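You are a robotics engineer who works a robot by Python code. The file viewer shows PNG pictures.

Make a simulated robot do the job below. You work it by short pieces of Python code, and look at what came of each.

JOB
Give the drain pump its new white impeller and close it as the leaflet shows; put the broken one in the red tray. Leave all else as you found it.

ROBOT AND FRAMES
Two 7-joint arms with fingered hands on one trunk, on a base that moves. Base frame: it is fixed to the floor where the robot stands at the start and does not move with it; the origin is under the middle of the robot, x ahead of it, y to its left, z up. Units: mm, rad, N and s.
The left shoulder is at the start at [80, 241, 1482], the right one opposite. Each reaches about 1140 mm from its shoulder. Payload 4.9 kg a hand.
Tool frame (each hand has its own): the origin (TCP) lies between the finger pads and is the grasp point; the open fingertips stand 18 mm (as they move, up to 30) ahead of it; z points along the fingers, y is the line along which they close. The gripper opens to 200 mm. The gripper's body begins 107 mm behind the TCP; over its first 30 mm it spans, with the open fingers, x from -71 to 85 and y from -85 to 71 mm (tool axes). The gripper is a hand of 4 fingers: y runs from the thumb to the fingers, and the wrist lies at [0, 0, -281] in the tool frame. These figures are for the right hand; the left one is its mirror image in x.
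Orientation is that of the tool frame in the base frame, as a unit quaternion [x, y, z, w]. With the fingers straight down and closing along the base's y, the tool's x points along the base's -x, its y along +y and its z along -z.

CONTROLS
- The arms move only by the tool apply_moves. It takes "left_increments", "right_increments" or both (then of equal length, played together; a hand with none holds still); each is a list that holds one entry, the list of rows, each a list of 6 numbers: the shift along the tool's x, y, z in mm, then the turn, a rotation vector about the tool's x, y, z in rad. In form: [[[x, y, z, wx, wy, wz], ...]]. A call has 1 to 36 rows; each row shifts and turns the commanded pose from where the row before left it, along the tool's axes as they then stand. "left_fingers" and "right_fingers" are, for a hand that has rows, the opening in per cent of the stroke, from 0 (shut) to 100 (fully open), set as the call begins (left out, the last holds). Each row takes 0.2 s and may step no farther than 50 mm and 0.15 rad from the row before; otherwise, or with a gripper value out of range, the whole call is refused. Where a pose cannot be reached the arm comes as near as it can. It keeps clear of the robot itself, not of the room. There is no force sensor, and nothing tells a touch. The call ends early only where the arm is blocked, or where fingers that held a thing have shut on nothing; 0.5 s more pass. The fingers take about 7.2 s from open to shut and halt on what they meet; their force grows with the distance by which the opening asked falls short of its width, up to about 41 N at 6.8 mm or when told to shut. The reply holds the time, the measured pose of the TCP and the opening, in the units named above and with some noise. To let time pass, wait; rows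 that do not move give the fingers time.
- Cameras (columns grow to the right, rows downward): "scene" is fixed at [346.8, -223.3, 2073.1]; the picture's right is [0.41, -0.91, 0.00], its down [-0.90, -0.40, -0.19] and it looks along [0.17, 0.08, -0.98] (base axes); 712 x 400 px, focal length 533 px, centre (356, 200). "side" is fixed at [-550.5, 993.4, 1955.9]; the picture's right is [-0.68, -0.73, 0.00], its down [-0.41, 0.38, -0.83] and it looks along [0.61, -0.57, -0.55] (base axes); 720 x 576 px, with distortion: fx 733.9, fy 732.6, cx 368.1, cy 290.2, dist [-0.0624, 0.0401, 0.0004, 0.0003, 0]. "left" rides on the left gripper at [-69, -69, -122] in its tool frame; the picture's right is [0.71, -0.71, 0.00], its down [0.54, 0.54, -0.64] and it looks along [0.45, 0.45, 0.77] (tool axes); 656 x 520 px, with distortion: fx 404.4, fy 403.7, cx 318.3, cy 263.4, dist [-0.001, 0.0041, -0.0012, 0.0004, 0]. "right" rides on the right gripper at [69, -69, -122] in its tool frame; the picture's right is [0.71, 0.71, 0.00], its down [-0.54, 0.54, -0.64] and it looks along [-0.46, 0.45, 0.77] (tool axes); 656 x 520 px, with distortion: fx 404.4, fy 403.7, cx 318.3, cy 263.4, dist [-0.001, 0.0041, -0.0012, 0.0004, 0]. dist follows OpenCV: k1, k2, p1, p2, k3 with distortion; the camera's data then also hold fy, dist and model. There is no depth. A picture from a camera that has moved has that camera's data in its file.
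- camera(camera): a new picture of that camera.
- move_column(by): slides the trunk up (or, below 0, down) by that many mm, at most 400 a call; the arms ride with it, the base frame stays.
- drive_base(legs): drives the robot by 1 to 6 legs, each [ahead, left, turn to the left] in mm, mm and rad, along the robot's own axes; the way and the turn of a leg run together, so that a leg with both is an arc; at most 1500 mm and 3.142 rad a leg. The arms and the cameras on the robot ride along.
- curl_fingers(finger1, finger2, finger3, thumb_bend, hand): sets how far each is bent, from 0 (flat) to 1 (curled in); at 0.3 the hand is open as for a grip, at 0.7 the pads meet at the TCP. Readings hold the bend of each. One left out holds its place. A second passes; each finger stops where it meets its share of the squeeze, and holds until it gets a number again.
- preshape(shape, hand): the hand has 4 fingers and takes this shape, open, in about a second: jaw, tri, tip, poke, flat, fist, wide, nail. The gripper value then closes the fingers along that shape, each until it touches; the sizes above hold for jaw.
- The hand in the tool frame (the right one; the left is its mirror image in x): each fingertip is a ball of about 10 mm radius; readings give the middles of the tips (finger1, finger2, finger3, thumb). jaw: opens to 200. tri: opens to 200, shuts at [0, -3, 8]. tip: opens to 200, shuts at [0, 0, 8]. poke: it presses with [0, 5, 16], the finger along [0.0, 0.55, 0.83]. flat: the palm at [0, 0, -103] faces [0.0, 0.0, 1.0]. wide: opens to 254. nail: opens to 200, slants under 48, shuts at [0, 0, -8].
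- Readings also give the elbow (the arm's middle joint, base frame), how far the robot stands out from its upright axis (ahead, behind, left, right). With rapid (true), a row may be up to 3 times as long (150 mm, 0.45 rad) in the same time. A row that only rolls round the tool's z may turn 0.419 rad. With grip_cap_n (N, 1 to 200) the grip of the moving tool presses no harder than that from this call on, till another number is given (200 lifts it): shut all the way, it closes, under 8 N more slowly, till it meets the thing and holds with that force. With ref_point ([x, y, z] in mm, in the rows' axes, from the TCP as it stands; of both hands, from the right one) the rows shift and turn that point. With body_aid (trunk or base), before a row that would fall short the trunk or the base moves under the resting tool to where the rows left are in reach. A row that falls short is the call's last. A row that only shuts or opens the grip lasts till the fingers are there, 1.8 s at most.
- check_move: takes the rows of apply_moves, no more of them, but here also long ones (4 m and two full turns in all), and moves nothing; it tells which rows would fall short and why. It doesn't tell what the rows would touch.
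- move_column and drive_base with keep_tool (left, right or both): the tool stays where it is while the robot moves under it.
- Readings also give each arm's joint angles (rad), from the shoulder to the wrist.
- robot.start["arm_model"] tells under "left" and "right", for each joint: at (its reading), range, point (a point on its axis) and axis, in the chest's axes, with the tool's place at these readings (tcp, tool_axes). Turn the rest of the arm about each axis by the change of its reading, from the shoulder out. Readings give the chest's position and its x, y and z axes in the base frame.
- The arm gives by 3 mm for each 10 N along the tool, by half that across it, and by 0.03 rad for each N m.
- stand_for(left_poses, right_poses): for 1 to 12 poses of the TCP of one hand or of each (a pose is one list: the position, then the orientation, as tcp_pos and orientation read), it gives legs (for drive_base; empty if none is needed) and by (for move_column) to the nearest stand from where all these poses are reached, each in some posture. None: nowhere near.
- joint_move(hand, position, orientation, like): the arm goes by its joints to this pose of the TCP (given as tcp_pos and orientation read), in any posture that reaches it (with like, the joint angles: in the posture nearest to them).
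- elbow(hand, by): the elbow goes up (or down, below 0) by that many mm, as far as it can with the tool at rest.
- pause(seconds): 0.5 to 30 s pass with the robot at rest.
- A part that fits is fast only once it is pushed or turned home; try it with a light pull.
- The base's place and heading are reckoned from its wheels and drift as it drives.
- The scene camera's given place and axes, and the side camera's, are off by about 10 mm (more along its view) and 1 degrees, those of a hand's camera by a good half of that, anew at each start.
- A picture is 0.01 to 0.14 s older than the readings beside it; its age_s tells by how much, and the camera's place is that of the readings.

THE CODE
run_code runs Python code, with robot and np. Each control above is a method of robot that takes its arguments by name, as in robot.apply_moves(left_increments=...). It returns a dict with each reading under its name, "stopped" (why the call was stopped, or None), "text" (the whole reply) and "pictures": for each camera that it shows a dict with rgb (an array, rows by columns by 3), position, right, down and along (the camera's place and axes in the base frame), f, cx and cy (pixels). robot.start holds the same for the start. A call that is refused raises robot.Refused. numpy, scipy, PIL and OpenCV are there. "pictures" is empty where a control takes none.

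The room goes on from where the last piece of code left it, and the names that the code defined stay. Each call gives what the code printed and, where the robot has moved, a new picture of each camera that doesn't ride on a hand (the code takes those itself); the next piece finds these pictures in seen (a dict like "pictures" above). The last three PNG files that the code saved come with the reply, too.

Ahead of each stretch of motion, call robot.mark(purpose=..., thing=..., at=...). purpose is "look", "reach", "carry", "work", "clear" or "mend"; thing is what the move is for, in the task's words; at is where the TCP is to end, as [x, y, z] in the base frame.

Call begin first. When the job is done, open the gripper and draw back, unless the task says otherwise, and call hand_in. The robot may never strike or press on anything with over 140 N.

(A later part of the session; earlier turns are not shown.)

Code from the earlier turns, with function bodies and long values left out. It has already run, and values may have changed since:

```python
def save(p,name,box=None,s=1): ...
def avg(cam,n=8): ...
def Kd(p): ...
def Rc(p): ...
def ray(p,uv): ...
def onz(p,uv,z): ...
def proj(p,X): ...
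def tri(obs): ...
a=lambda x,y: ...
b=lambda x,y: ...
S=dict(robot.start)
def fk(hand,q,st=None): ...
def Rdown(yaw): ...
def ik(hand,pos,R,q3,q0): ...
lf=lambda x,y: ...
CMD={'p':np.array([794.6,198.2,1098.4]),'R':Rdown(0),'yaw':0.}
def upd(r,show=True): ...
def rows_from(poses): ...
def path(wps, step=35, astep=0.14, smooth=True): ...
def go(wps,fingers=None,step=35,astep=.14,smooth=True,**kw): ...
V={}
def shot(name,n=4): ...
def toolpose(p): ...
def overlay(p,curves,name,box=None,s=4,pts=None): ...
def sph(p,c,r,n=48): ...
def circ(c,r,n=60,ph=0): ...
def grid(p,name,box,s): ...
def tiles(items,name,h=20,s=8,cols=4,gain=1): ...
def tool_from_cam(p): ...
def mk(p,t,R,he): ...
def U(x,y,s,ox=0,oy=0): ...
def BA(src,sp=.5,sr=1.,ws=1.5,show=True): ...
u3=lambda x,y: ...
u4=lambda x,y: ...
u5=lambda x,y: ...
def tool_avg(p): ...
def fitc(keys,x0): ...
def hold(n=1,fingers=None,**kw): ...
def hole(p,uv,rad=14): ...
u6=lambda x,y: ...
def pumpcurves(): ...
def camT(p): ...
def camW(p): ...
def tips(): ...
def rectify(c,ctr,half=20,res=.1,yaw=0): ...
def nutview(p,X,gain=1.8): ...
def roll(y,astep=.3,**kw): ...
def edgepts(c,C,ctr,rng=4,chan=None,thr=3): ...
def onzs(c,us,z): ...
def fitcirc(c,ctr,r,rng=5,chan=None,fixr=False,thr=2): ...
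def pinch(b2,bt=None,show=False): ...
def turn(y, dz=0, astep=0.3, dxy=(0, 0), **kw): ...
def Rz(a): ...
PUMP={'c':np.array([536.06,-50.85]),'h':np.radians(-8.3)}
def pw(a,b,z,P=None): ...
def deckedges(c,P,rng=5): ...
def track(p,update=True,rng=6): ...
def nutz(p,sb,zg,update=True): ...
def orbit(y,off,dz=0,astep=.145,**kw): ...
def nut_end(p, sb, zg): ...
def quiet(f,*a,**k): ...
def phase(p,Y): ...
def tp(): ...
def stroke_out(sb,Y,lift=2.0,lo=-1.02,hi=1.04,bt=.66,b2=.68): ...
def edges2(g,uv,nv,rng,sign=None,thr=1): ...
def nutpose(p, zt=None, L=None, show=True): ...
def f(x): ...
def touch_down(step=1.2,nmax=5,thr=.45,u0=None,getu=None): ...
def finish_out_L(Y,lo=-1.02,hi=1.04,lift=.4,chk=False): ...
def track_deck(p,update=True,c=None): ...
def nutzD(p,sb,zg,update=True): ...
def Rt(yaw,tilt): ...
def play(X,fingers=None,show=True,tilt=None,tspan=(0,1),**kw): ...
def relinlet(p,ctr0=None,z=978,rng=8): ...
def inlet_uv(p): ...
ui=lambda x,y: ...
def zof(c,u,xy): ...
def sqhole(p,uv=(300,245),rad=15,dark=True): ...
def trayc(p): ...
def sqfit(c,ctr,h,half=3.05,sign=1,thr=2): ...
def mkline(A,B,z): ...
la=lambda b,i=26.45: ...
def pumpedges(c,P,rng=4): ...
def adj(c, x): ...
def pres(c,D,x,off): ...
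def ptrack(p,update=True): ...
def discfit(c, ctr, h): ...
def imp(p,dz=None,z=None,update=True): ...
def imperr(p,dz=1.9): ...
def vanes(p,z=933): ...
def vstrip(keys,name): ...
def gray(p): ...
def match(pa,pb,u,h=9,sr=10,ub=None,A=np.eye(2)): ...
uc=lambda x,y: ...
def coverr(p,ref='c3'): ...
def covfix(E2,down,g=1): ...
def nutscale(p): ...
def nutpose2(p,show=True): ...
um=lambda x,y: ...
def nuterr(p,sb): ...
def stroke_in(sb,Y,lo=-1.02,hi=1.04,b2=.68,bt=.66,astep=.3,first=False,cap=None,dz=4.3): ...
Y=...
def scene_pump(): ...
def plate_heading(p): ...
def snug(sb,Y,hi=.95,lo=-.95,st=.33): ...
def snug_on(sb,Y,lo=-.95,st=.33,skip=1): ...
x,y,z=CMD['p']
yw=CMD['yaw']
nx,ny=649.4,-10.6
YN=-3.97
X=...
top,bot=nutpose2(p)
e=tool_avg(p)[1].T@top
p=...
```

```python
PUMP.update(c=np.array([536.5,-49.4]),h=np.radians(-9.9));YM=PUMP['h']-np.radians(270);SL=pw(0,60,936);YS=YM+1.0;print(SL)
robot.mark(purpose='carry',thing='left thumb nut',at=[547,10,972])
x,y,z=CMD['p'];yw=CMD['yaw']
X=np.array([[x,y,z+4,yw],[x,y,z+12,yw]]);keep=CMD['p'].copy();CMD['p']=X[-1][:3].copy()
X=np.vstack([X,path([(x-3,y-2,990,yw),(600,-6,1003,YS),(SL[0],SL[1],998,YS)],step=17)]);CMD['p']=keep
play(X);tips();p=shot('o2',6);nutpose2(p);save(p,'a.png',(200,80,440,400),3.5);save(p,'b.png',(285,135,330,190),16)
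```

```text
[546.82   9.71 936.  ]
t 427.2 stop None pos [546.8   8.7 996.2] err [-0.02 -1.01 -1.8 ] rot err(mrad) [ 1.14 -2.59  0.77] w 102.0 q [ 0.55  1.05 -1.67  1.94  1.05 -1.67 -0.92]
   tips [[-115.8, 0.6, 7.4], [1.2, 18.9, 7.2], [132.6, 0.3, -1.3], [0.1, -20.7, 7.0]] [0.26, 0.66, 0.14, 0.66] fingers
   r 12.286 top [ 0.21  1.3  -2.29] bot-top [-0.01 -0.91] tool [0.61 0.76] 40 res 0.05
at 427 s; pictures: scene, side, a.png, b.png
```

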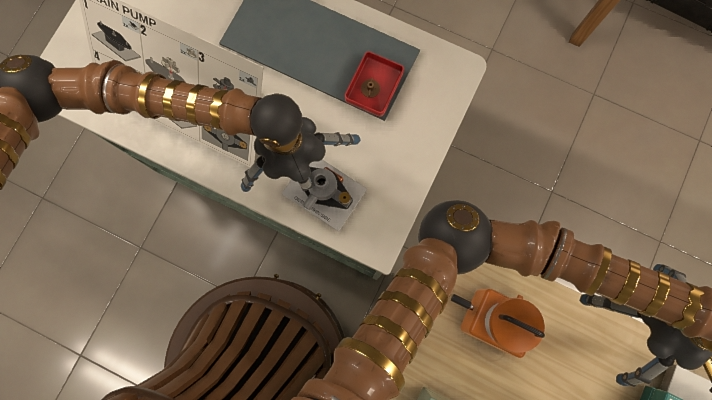

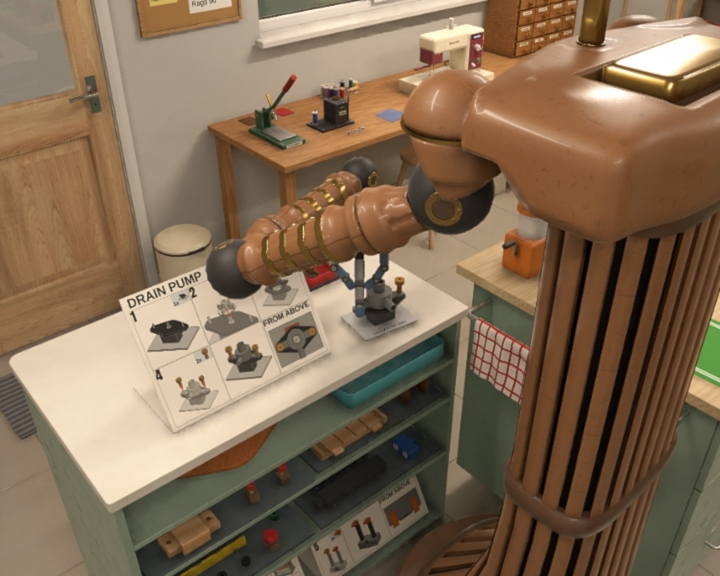

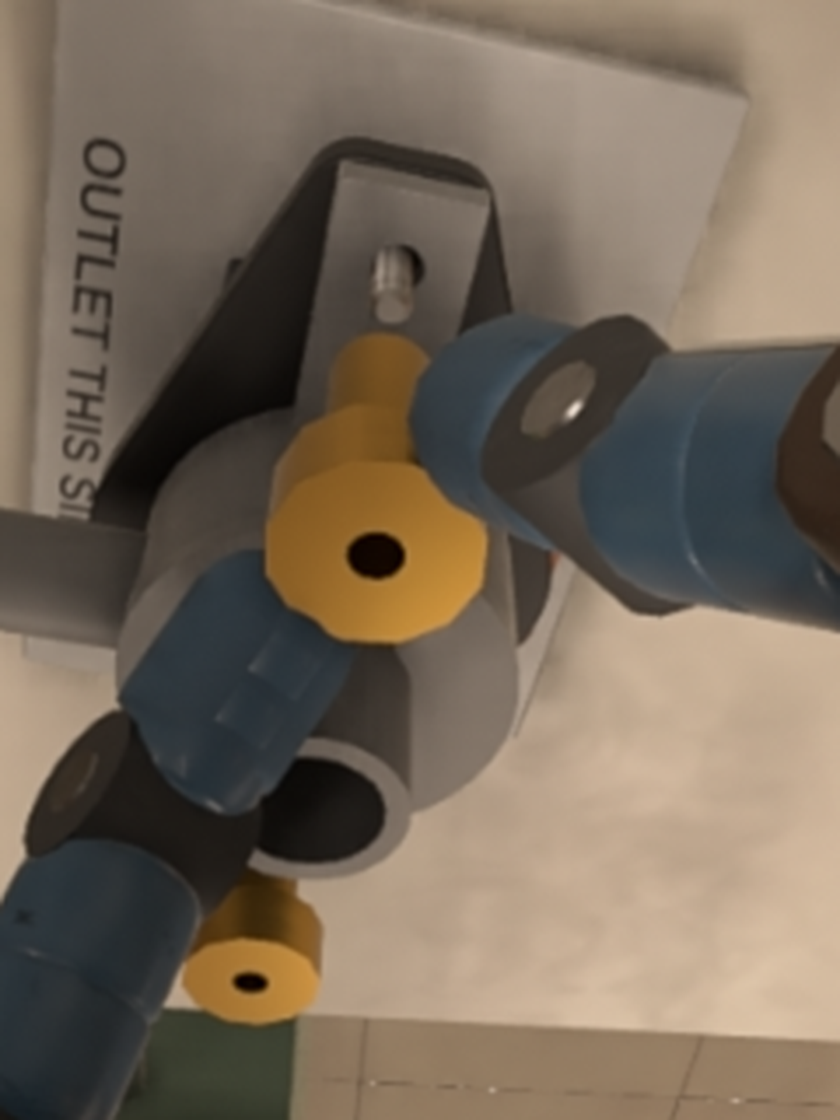

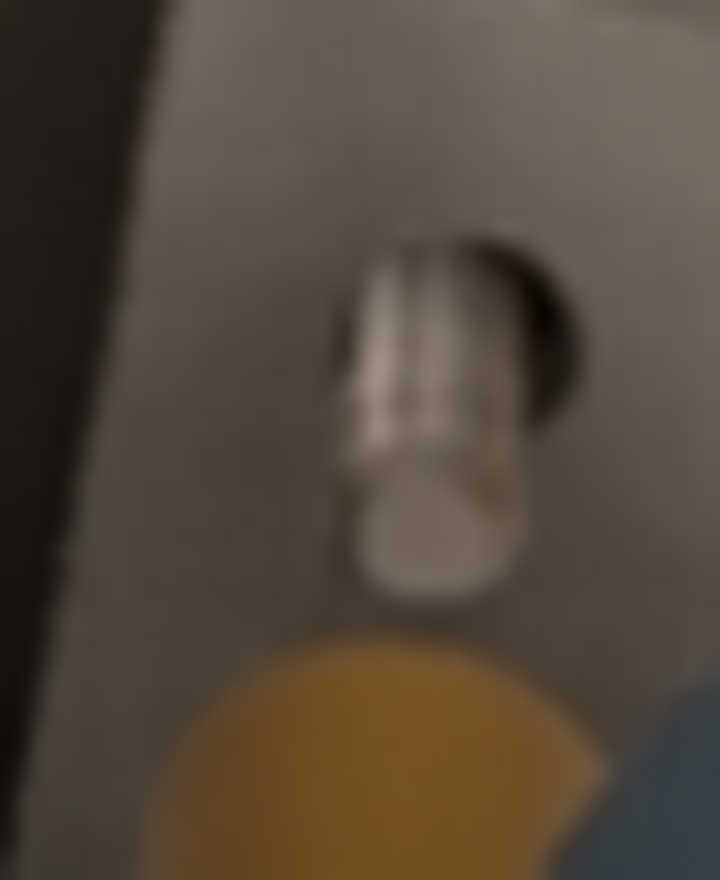

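```python
pr=V['o2'];cr=camW(pr);ST=onz(cr,U(422,537,16,285,135),936.2);REF=[(np.array(U(343,168,3.5,200,80)),923),(np.array(U(486,196,3.5,200,80)),922)];print(ST)
def nuterrL(p):
    c=camW(p);t=c['T'][0];sh=[]
    for u,z in REF:
        X=onz(cr,u,z);ub,sc=match(pr,p,u,h=8,sr=7,ub=proj(c,X)[0]);sh.append((onz(c,ub,z)-X)[:2])
    s=ST[:2]+np.mean(sh,0);top,bot=nutpose2(p);e=(bot+t)[:2]-s
    print('   ref shift',np.array(sh).ravel(),'nut bottom z %.2f'%(bot+t)[2],'err bottom',e,'top',(top+t)[:2]-s,'uv',hole(p,(305,240),18));return e,(bot+t)[2]
e,zb=nuterrL(pr)
tl=np.array([(.76+.2)/40,-(.61-.1)/40])*.8;db=(Rt(YS,tl)-Rt(YS,[0,0]))@np.array([0,0,43.]);print(tl,db)
x,y,z=CMD['p'];x-=e[0]+db[0];y-=e[1]+db[1]+.5
play([(x,y,z-4,YS),(x,y,z-8,YS),(x,y,z-12,YS),(x,y,982.7,YS)],tilt=tl);p=shot('o3',4);e,zb=nuterrL(p);save(p,'a.png',(250,110,370,290),5)
```

```text
[547.41   9.33 936.2 ]
   r 12.286 top [ 0.21  1.3  -2.29] bot-top [-0.01 -0.91] tool [0.61 0.76] 40 res 0.05
   ref shift [0. 0. 0. 0.] nut bottom z 954.40 err bottom [-0.82 -0.68] top [-0.81  0.22] uv [306.86 238.26]
[ 0.02 -0.01] [0.24 0.9  0.01]
t 428.5 stop None pos [547.2   8.5 982.8] err [-0.2  -0.48  0.1 ] rot err(mrad) [-1.68  0.06  2.63] w 102.0 q [ 0.54  1.04 -1.69  1.93  1.03 -1.67 -0.92]
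   r 12.272 top [ 0.22  1.02 -2.7 ] bot-top [ 0.13 -0.18] tool [0.6  0.77] 40 res 0.05
   ref shift [ 0.35 -0.35  0.4  -0.61] nut bottom z 940.59 err bottom [-0.09  0.45] top [-0.22  0.63] uv [306.89 238.28]
at 428 s; pictures: scene, side, a.png
```

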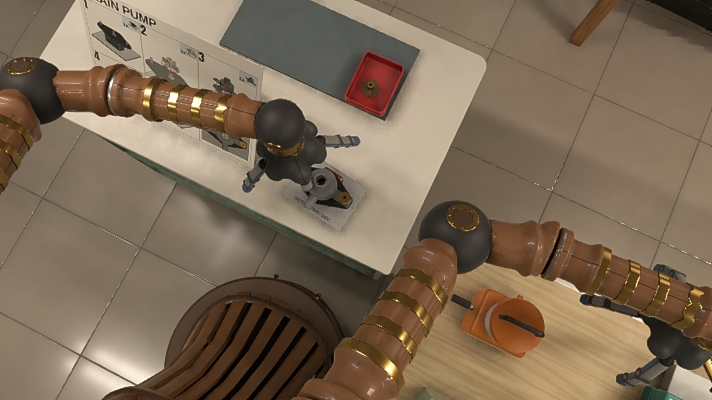

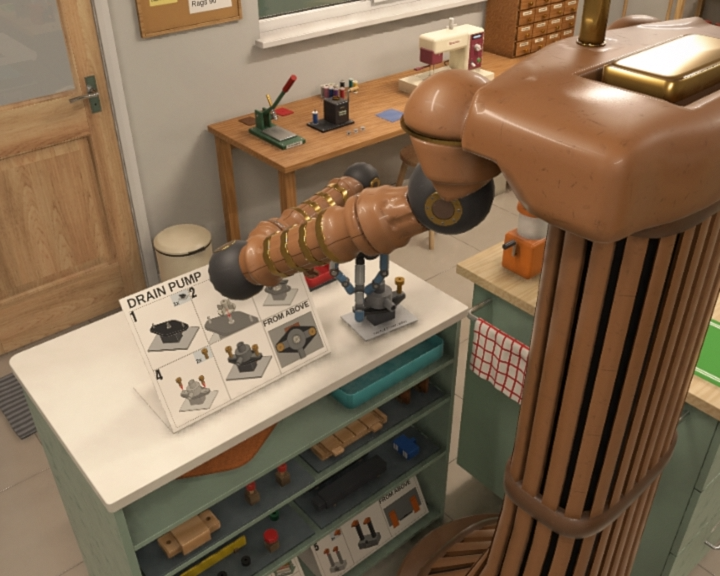

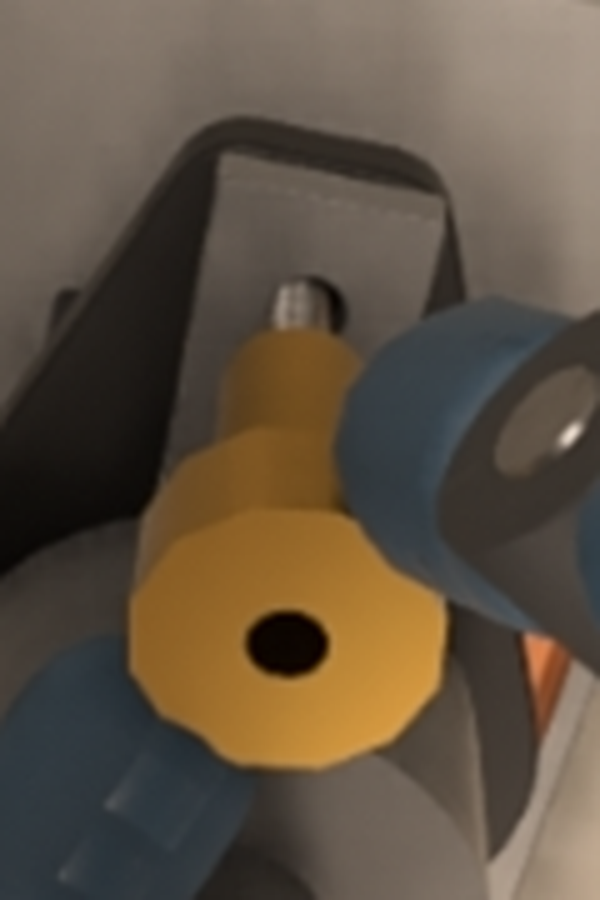

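```python
x,y,z=CMD['p'];y-=.2
play([(x,y,z-d,YS) for d in (1.5,3,4.5,6,7.3)]);p=shot('o4',4);e,zb=nuterrL(p)
if abs(hole(p,(305,240),18)[1]-238.3)<1.6 and zb<934:
    play([(x,y,z-7.3-d,YS) for d in np.linspace(0,zb-928.2,4)[1:]],grip_cap_n=20);p=shot('o5',4);e,zb=nuterrL(p);tips()
save(p,'a.png',(250,110,370,290),5)
```

```text
t 429.9 stop None pos [548.6   8.2 975. ] err [ 1.2  -0.58 -0.4 ] rot err(mrad) [-1.68  0.06  2.63] w 102.0 q [ 0.54  1.04 -1.7   1.91  1.02 -1.66 -0.93]
   r 12.252 top [ 0.32  0.49 -3.34] bot-top [-0.95  0.81] tool [-0.84  0.74] 40 res 0.07
   ref shift [-0.23 -0.36 -0.19 -0.62] nut bottom z 931.79 err bottom [0.56 0.02] top [ 1.51 -0.79] uv [307.13 238.47]
t 430.8 stop None pos [547.6   8.3 971.6] err [ 0.2  -0.48 -0.21] rot err(mrad) [-2.41 -1.8   2.6 ] w 96.0 q [ 0.55  1.03 -1.7   1.91  1.01 -1.65 -0.93]
   r 12.294 top [-0.48  1.67 -2.67] bot-top [ 0.13 -0.1 ] tool [0.51 0.74] 40 res 0.00
   ref shift [ 0.11 -0.23  0.25 -0.35] nut bottom z 929.39 err bottom [0.1  0.67] top [-0.03  0.78] uv [305.06 236.87]
   tips [[-108.9, 0.1, 9.8], [1.2, 18.9, 7.2], [136.0, -0.4, -3.8], [0.1, -20.7, 7.0]] [0.3, 0.66, 0.11, 0.66] fingers
at 431 s; pictures: scene, side, a.png
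```

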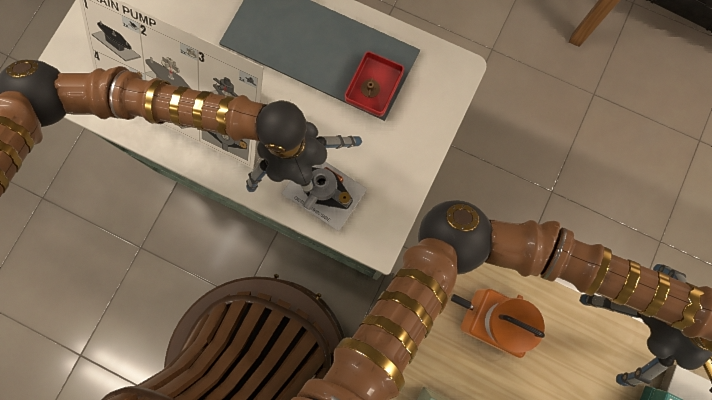

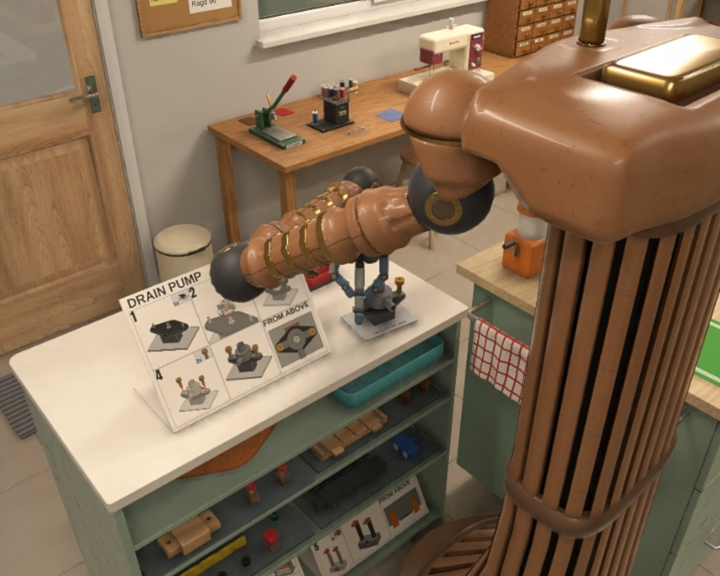

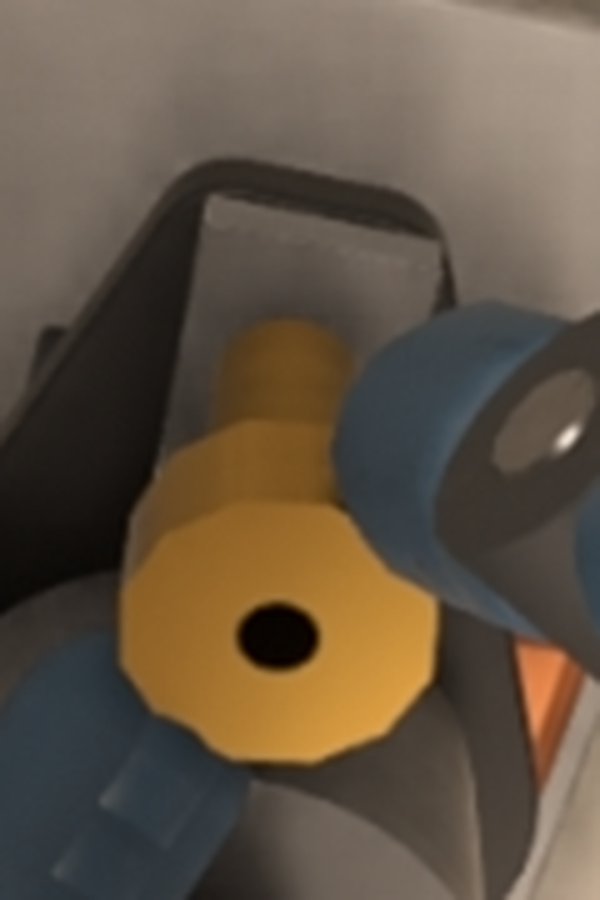

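```python
robot.mark(purpose='work',thing='left thumb nut: screw down',at=[547,10,968])
for i in range(2):
    upd(robot.curl_fingers(finger1=.45,finger3=0,hand='left'),False);tips();T_=np.array(S['left_fingertips'])
    if T_[0,0]>-88 and T_[2,2]<-7: break
if T_[0,0]>-88 and T_[2,2]<-6:
    Y=np.array([547.3,9.7,968.6]);print(phase(shot('tmp',1),Y))
    off=(Rdown(YS).T@np.array([-.4,1.2,0]))[:2]
    orbit(YM-1.0,off,-.9);tips();p=shot('o6',3);nutpose2(p);Yn=nutzD(p,1,968.3);print(phase(p,Yn));save(p,'a.png',None,1.5)
```

```text
tips [[-100.9, -0.7, 10.7], [0.3, 19.1, 8.3], [142.9, -0.7, -10.4], [0.1, -20.7, 7.0]] [0.33, 0.66, 0.0, 0.66] fingers
   tips [[-90.0, 0.1, 11.7], [0.3, 19.1, 8.3], [144.7, -0.2, -13.7], [0.5, -19.4, 8.1]] [0.38, 0.66, 0.0, 0.66] fingers
at 433 s; pictures: scene, side
```

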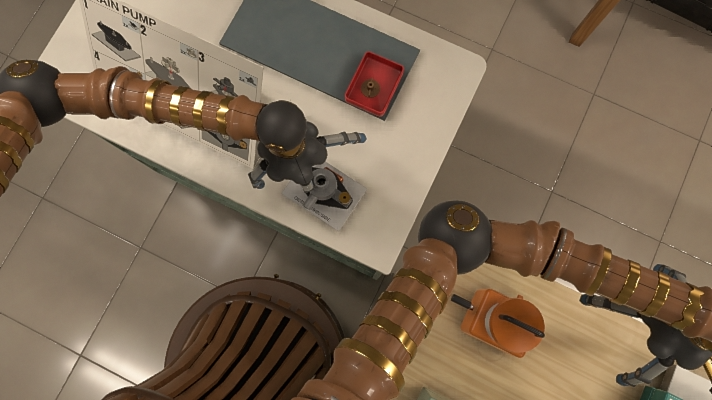

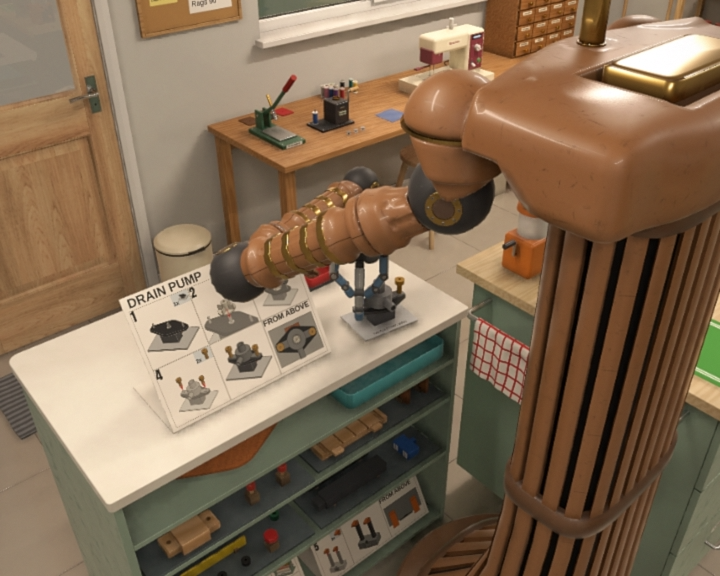

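```python
Y=np.array([547.3,9.7,968.6]);p=shot('tmp',2);print(phase(p,Y));top,bot=nutpose2(p)
off=(Rdown(YS).T@np.r_[top[:2]*.7,0])[:2]
orbit(YM-1.0,off,-.9);tips();p=shot('o6',3);top,bot=nutpose2(p);Yn=nutzD(p,1,968.3);print(phase(p,Yn));save(p,'a.png',None,1.5)
if np.linalg.norm((bot-top)[:2])<.6 and Yn[2]<969.3:
    Y=np.r_[CMD['p'][:2]+top[:2],968.3];Y[:2]=.5*Y[:2]+.5*np.array([547.0,10.2]);print(Y)
    for i in range(3):
        Y,stop=stroke_in(1,Y,lo=-1.02,hi=1.02)
        if stop: break
```

```text
14.3
   r 12.315 top [-0.84  1.7  -2.5 ] bot-top [ 0.09 -0.06] tool [0.5  0.72] 40 res 0.04
t 435.7 stop None pos [546.1  12.  970. ] err [ 0.62  2.06 -0.91] rot err(mrad) [1.98 4.29 2.65] w 75.6 q [ 0.5   1.33 -1.92  1.93  1.2  -1.33 -2.79]
   tips [[-88.2, 0.5, 12.6], [1.4, 17.5, 7.8], [146.1, 0.5, -13.9], [-0.2, -20.0, 8.1]] [0.38, 0.67, 0.0, 0.66] fingers
   r 12.228 top [ 0.72 -0.24 -3.24] bot-top [ 0.14 -0.1 ] tool [0.2  0.51] 40 res 0.05
     deck [536.78 -47.07] h -10.40 [26, 34] e 0.03 nut z 967.76 miss [-0.32 -0.7 ]
-4.5
[546.6    9.95 968.3 ]
t 442.9 rel [ 0.04  0.1  -1.22] [ 0.62 -0.03 -3.84] tips [ -2.2  19.4  11.4   0.1 -19.7   6.8] phase -4.3 -4.4 -6.5 | z 967.82 pump [536.46 -47.92] -10.3
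t 449.1 rel [ 1.42  1.2  -3.3 ] [ 1.77 -0.23 -4.3 ] tips [ -4.8  17.2   8.8   0.1 -20.1   9.6] phase -6.6 -6.8 9.6 | z 967.53 pump [535.94 -47.77] -10.3
t 455.5 rel [ 0.83  0.22 -4.02] [-0.27 -0.03 -4.69] tips [ -1.4  19.    9.7  -1.  -19.6   8.8] phase 9.4 9.3 9.0 | z 967.29 pump [536.76 -49.06] -10.3
at 455 s; pictures: scene, side, a.png
```

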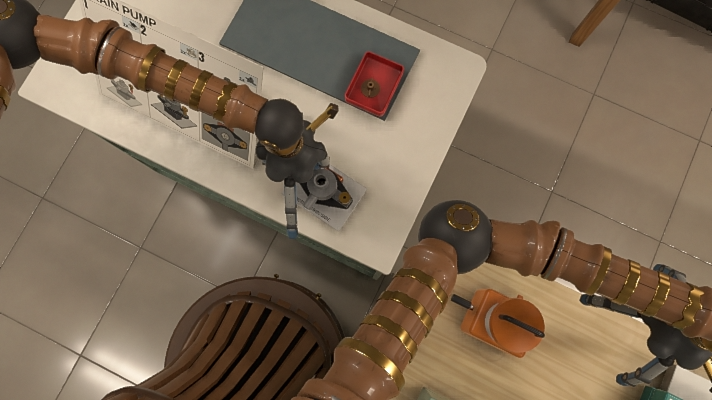

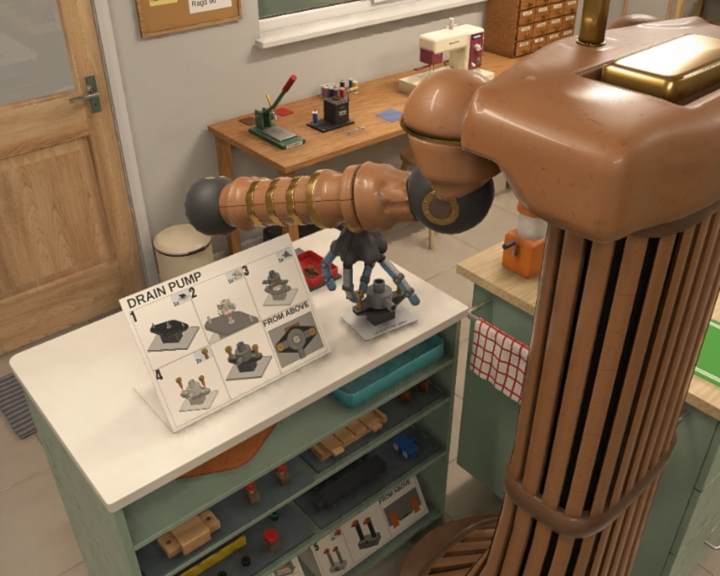

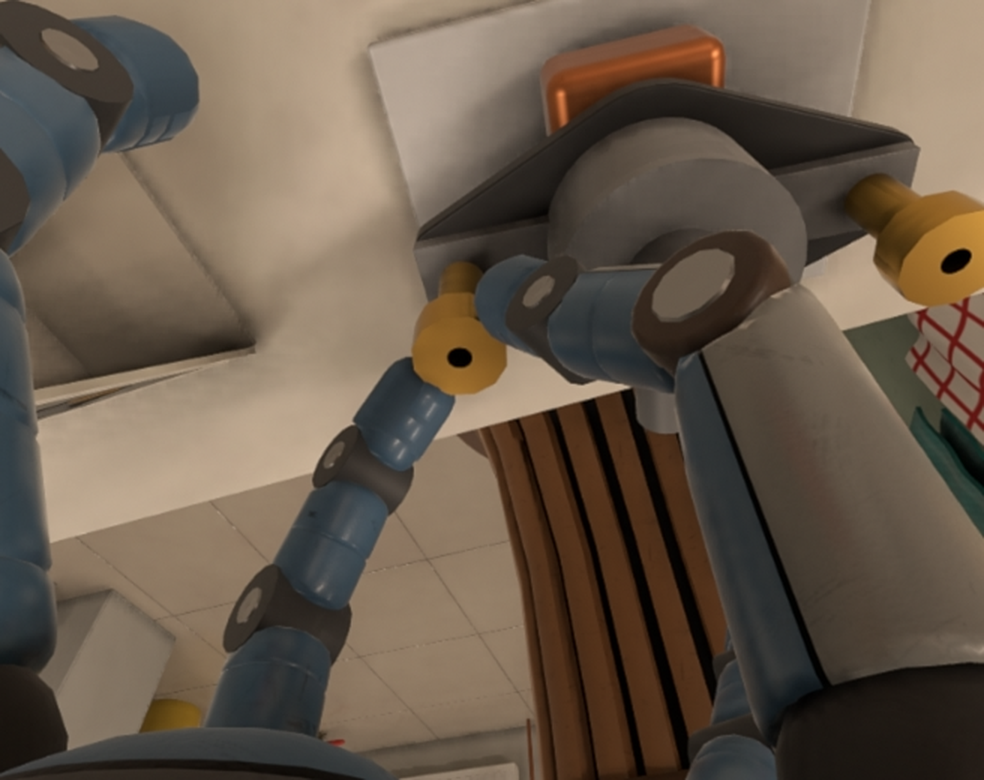

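```python
print(S['left_fingertips'])
for i in range(8):
    h0=PUMP['h'];Y,stop=stroke_in(1,Y,lo=-1.02 if i<4 else -.98,hi=1.0 if i<4 else .96)
    if stop or abs(PUMP['h']-h0)>.02 or tp()[0]>6: break
save(V['tmp'],'a.png',None,1.5);print(Y)
```

```text
[[-71.9, 0.2, 7.2], [-1.4, 19.0, 9.7], [146.4, 0.3, -12.4], [-1.0, -19.6, 8.8]]
t 461.9 rel [ 0.63  0.76 -3.16] [-0.76 -0.14 -4.78] tips [  3.3  18.3   9.3  -0.5 -20.8   6.8] phase 8.5 8.9 0.1 | z 966.77 pump [536.91 -48.24] -10.3
t 468.3 rel [ 0.94  1.25 -2.08] [ 0.38 -0.42 -2.89] tips [ -2.7  17.9   9.5  -0.2 -20.3   9.2] phase 1.1 0.9 -11.5 | z 967.04 pump [537.04 -48.19] -10.3
t 474.6 rel [ 0.09  0.61 -3.33] [ 0.26 -0.57 -4.66] tips [ -1.6  18.4  10.    0.1 -20.    7.8] phase -11.3 -11.5 -10.6 | z 966.39 pump [536.76 -49.38] -10.3
t 480.8 rel [-0.22  0.66 -4.32] [-0.94 -1.43 -4.26] tips [  2.8  17.7   9.2  -0.4 -21.9   7. ] phase -10.4 -10.0 14.6 | z 966.38 pump [536.66 -48.69] -10.3
t 486.9 rel [ 0.1   0.91 -3.57] [ 1.17  0.77 -5.25] tips [ -3.6  18.1   8.7  -0.1 -19.4   9.7] phase -12.2 -12.5 8.3 | z 965.68 pump [536.5  -48.58] -10.3
t 493.5 rel [ 1.2  -0.12 -3.81] [ 0.94 -0.59 -4.83] tips [ -3.1  16.7   8.8   0.  -20.9   9.7] phase 8.6 8.8 12.7 | z 965.66 pump [536.86 -47.7 ] -10.3
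t 499.4 rel [ 1.13 -0.79 -3.28] [ 0.07 -0.68 -4.4 ] tips [ -3.6  17.6   9.6   0.4 -19.6   8.8] phase 12.6 12.8 10.6 | z 965.17 pump [537.15 -48.48] -10.3
t 505.4 rel [-0.26  0.07 -3.74] [-0.05  0.05 -5.35] tips [ -2.3  19.1   9.9  -0.3 -20.4   7.8] phase 10.9 10.6 12.7 | z 964.89 pump [536.49 -47.98] -10.3
[548.42  10.26 964.91]
at 505 s; pictures: scene, side, a.png
```

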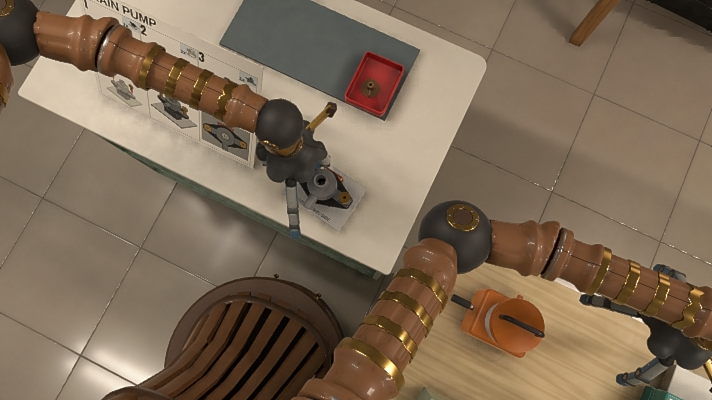

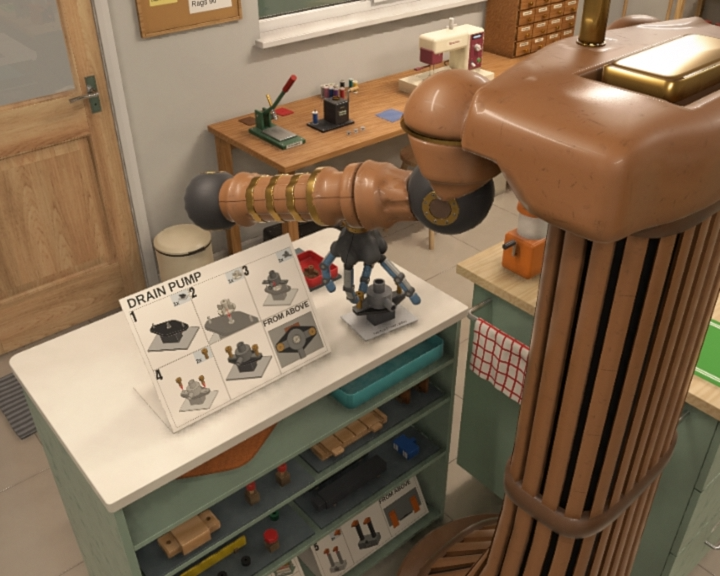

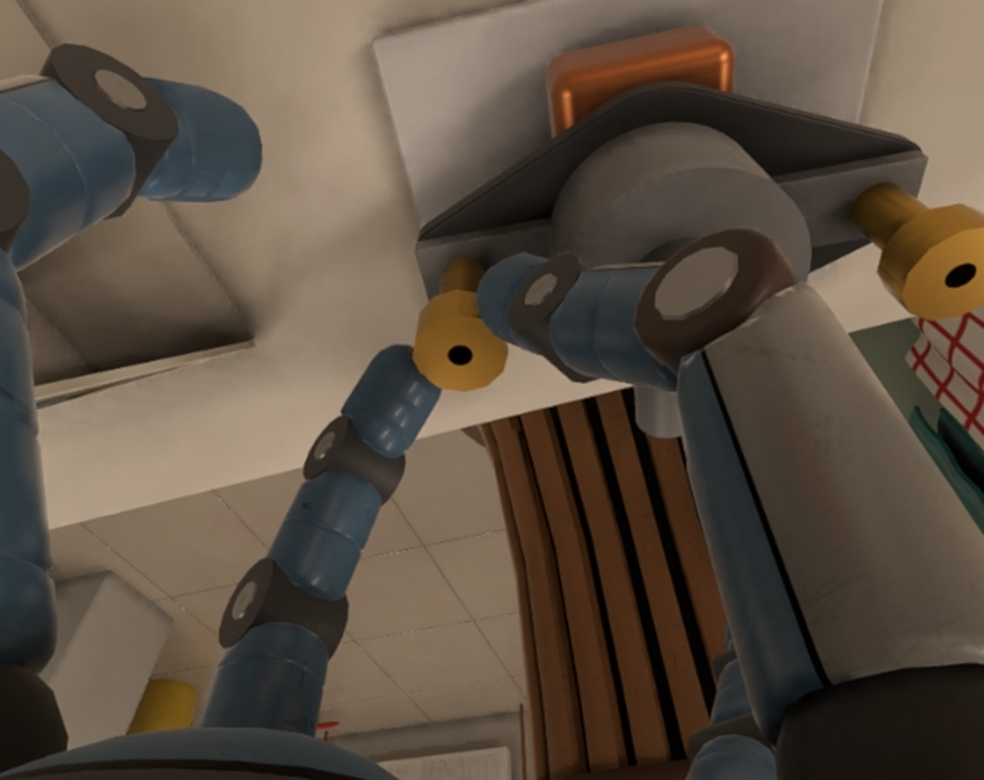

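```python
print(Y,YM,CMD)
p=shot('cur')
p=V['cur']
save(p,'a.png',None,1) if False else None
from PIL import Image
Image.fromarray(p['rgb']).save('a.png')
```

```text
[548.42  10.26 964.91] -4.885176576332128 {'p': array([548.4 ,  10.26, 969.23]), 'R': array([[-0.91, -0.41,  0.  ],
       [-0.41,  0.91,  0.  ],
       [ 0.  ,  0.  , -1.  ]]), 'yaw': -5.865176576332129, 'tilt': array([0., 0.])}
at 505 s; pictures: a.png
```

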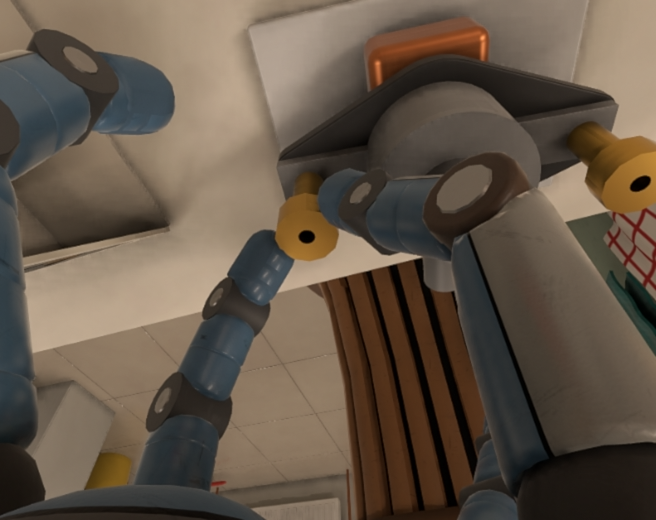

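```python
robot.mark(purpose='work',thing='left thumb nut: screw down tight',at=[548.4,10.3,968.6])
Y[2]=964.5
st=snug(1,Y,hi=.92,lo=-.75)
print(st)
p=shot('cur',2);quiet(lambda:0);nutzD(p,1,964.3)
Image.fromarray(p['rgb'].astype('uint8')).save('a.png')
```

```text
start 13.8 nan [  0.   17.2  13.5  -0.5 -21.2   7.4]
t 509.9 yaw 0.59 phase 3.9 turned 9.9 pump -10.05 tips [  2.6  17.1  13.2  -0.5 -21.2   7.4]
t 510.7 yaw 0.26 phase -14.5 turned 18.4 pump -10.22 tips [  2.6  17.1  13.2  -0.2 -20.6   8.6]
t 511.4 yaw -0.07 phase -2.3 turned 17.8 pump -6.94 tips [  2.6  17.1  13.2  -0.2 -20.6   8.6]
True
     deck [538.11 -42.35] h -7.25 [31] e 0.02 nut z 966.31 miss [ 3.42 -6.16]
at 511 s; pictures: scene, side, a.png
```

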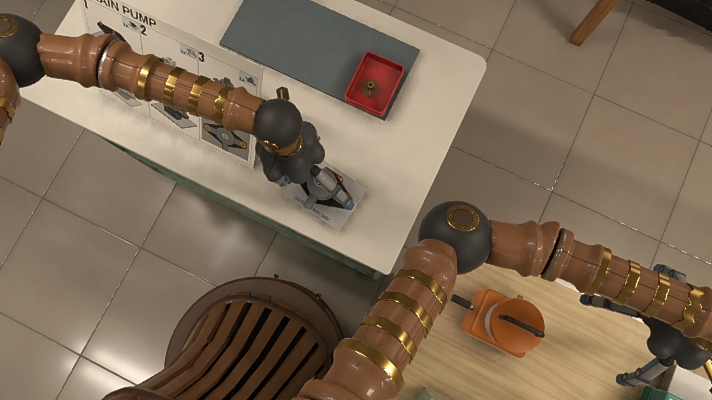

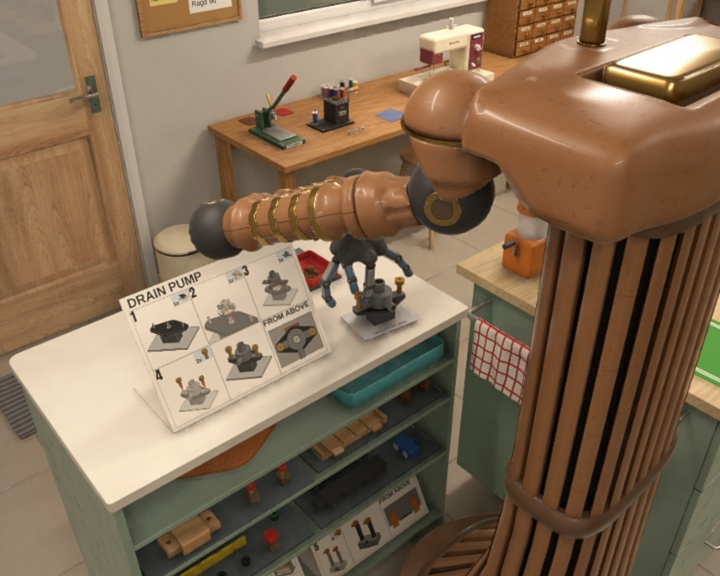

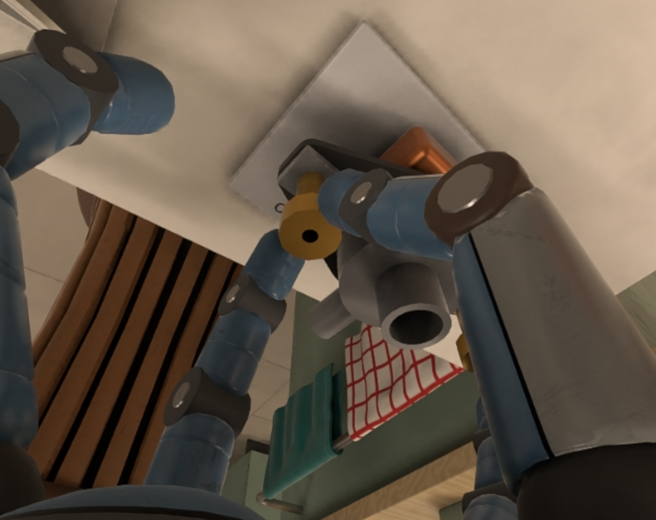

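```python
print(PUMP)
def onz(p,u,z):
    o,v=ray(p,np.array(u,float));return o+(z-o[2])/v[2]*v
A=onz(p,(363,20),868);B=onz(p,(231,186),868);C=onz(p,(470,146),868)
print(A,B,C,np.degrees(np.arctan2(*(A-B)[[1,0]])),np.degrees(np.arctan2(*(A-C)[[1,0]]))-90)
```

```text
{'c': array([536.49, -47.98]), 'h': np.float64(-0.17977452617562664)}
[610.69  24.79 868.  ] [494.19  42.99 868.  ] [591.04 -65.3  868.  ] -8.877688349571095 -12.301077400453579
at 511 s; pictures: none, as the robot has not moved
```

```python
def snug_on(sb,Y,lo=-.95,st=.33,skip=1):
    p=shot('tmp',2);ph=phase(p,Y);print('start',ph,tp());i=0
    while CMD['yaw']-st>YM+lo-.09:
        play([np.r_[CMD['p'],CMD['yaw']-st/2],np.r_[CMD['p'],CMD['yaw']-st]],show=False);p=shot('tmp',2);p2=phase(p,Y);h2=plate_heading(p);d=(ph-p2+4)%30-4
        print('t',S['time_s'],'yaw %.2f'%(CMD['yaw']-YM),'phase',p2,'turned %.1f'%d,'pump %.2f'%h2,'tips',tp());ph=p2;i+=1
        if h2<np.degrees(PUMP['h'])-1.5 or abs(tp()[0])>9 or (i>skip and not d>5): return True
    return False
st=snug_on(1,Y,lo=-.95,st=.3,skip=0);print(st)
p=shot('cur',2);nutzD(p,1,964.3)
Image.fromarray(p['rgb'].astype('uint8')).save('a.png')
```

```text
start -2.5 [  2.6  17.1  13.2  -0.2 -20.6   8.6]
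t 512.3 yaw -0.37 phase 11.2 turned 16.3 pump nan tips [  3.   16.7  13.   -0.2 -20.6   8.6]
t 513.3 yaw -0.67 phase -4.6 turned 15.8 pump -9.88 tips [  3.   16.7  13.    0.5 -21.5  10. ]
t 514.1 yaw -0.97 phase 9.0 turned 16.4 pump -10.24 tips [  1.7  17.7  12.7  -0.5 -20.8   9.7]
False
     deck [535.6  -48.46] h -10.31 [25, 39] e 0.03 nut z 964.80 miss [-0.24 -0.57]
at 514 s; pictures: scene, side, a.png
```

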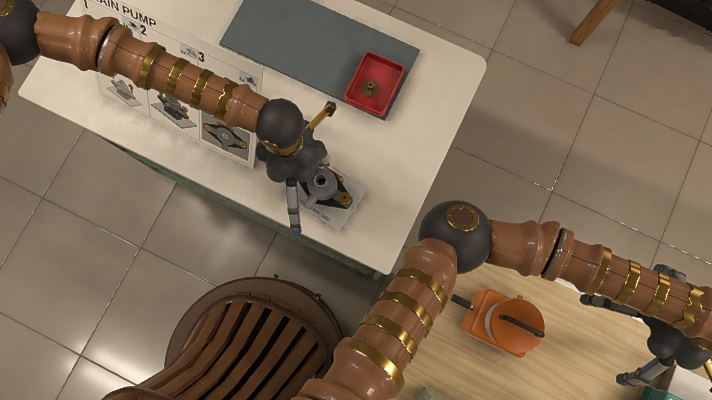

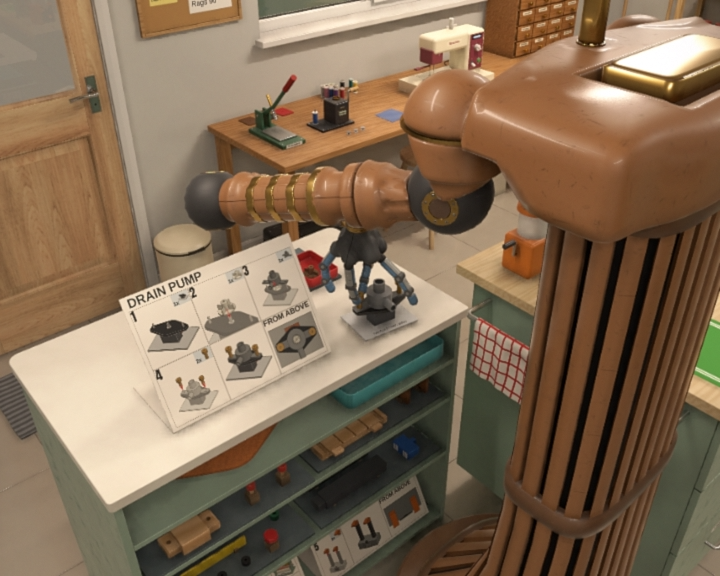

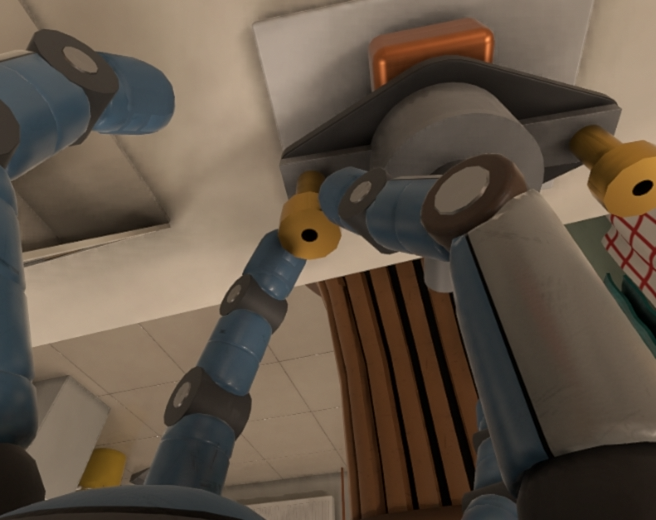

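```python
Y[2]=964.4
st=snug(1,Y,hi=.94,lo=-.97,st=.38)
print(st)
p=shot('cur',2);nutzD(p,1,964.3,update=CMD['yaw']<YM-.6)
Image.fromarray(p['rgb'].astype('uint8')).save('a.png')
```

```text
start 9.1 [ -1.6  17.2  13.3   0.2 -21.4   7.9]
t 519.0 yaw 0.56 phase -4.5 turned 13.6 pump -10.01 tips [  1.1  17.6  13.4  -0.4 -19.9   8.9]
t 519.9 yaw 0.18 phase 4.5 turned 21.0 pump -10.04 tips [  1.1  17.6  13.4  -0.4 -19.9   8.9]
t 520.8 yaw -0.20 phase -10.5 turned 15.0 pump nan tips [  0.8  16.7  12.9   0.3 -20.8   9.3]
t 521.7 yaw -0.58 phase 2.0 turned 17.5 pump -9.95 tips [  2.5  18.7  13.   -0.1 -20.6   7.6]
t 522.7 yaw -0.96 phase 10.4 turned 21.6 pump -10.11 tips [  2.5  18.7  13.   -0.2 -20.8   7.6]
False
     deck [536.8  -47.98] h -10.33 [26, 39] e 0.03 nut z 964.54 miss [-0.23 -0.54]
at 523 s; pictures: scene, side, a.png
```

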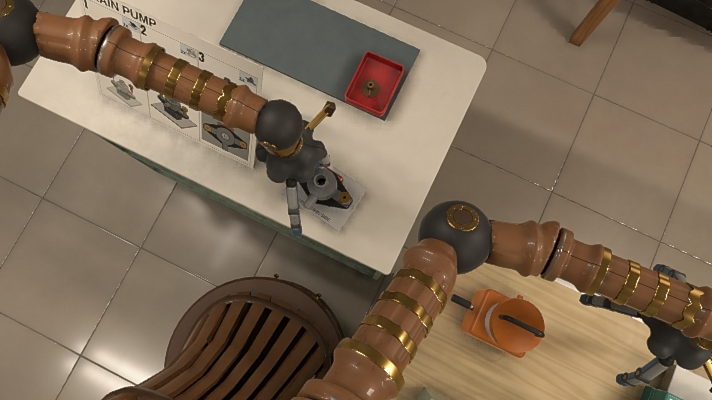

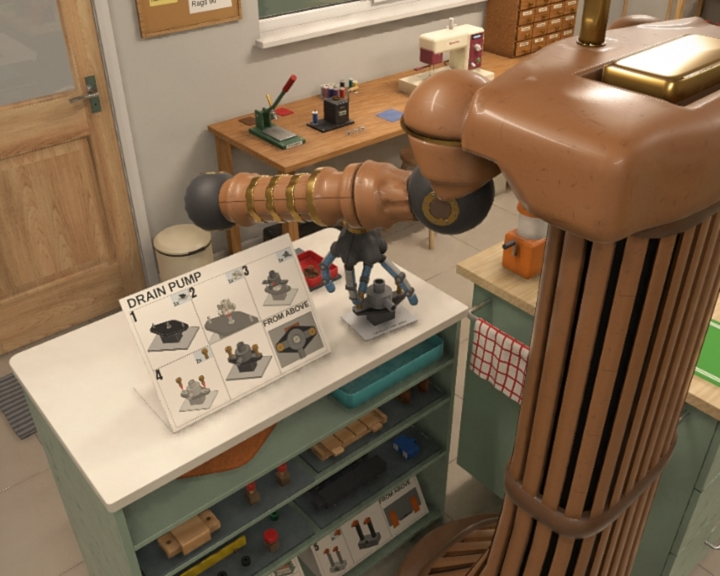

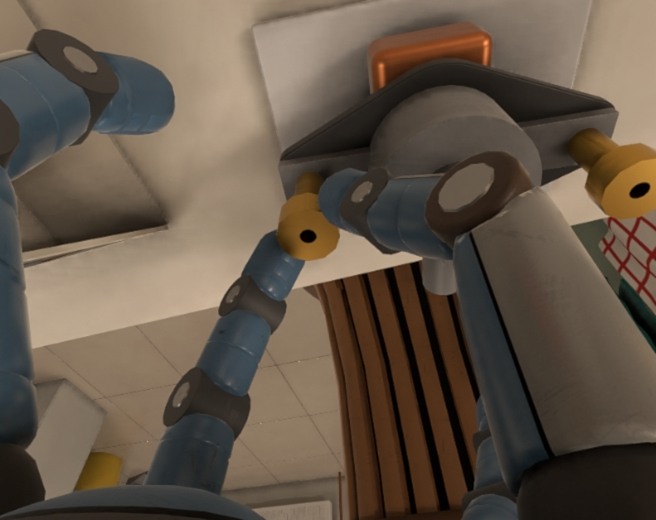

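```python
Y[2]=964.3
st=snug(1,Y,hi=.94,lo=-.97,st=.32)
print(st)
p=shot('cur',2);nutzD(p,1,964.3,update=CMD['yaw']<YM-.6)
Image.fromarray(p['rgb'].astype('uint8')).save('a.png')
```

```text
start 10.9 [ -0.6  16.9  13.2  -0.1 -20.5   9.1]
t 527.7 yaw 0.62 phase 1.9 turned 9.0 pump -10.10 tips [  1.8  17.5  14.   -0.1 -19.1   7.7]
t 528.5 yaw 0.30 phase -11.6 turned 13.5 pump -9.96 tips [  1.8  16.8  12.8  -0.1 -23.    9.4]
t 529.4 yaw -0.02 phase 14.0 turned 4.4 pump -4.63 tips [  3.7  17.   13.4  -0.1 -20.5   8. ]
True
     deck [536.94 -50.33] h -4.84 [31] e 0.01 nut z 958.27 miss [ 1.25 -2.08]
at 529 s; pictures: scene, side, a.png
```

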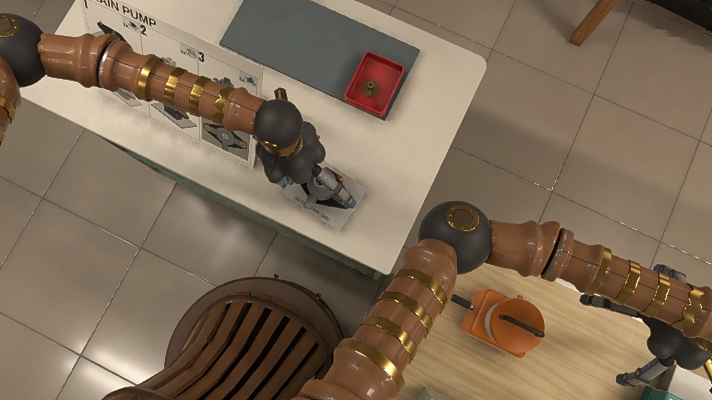

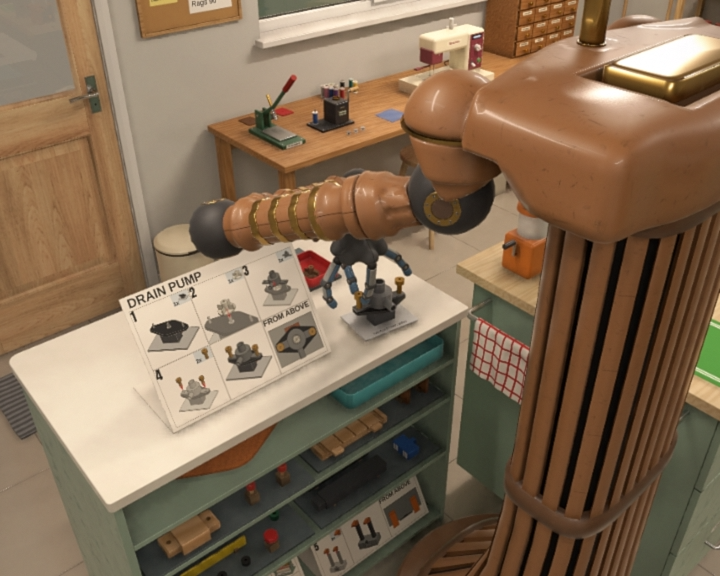

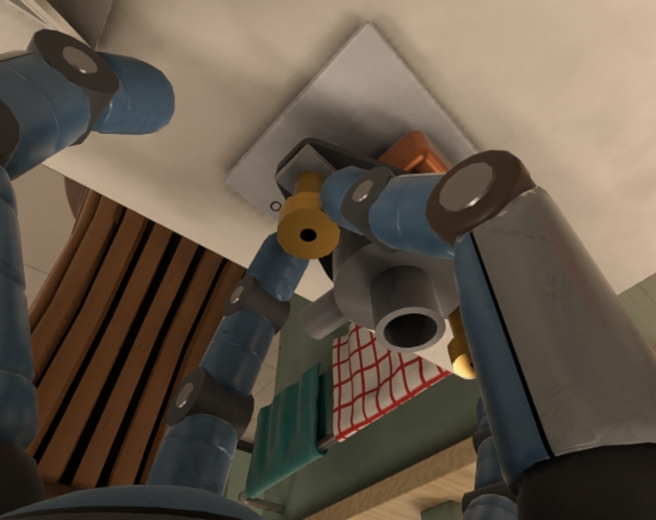

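```python
st=snug_on(1,Y,lo=-.97,st=.32,skip=1);print(st)
p=shot('cur',2);nutzD(p,1,964.3,update=CMD['yaw']<YM-.6)
Image.fromarray(p['rgb'].astype('uint8')).save('a.png')
```

```text
start 14.0 [  3.7  17.   13.4  -0.1 -20.5   8. ]
t 530.2 yaw -0.34 phase 13.4 turned 0.6 pump nan tips [  6.1  16.9  13.4   0.3 -19.2   8.3]
t 530.9 yaw -0.66 phase 5.2 turned 8.2 pump -9.95 tips [  9.1  17.4  13.2   0.3 -19.2   8.3]
True
     deck [537.52 -48.1 ] h -10.18 [25, 40] e 0.04 nut z 964.74 miss [-0.1  -0.95]
at 531 s; pictures: scene, side, a.png
```

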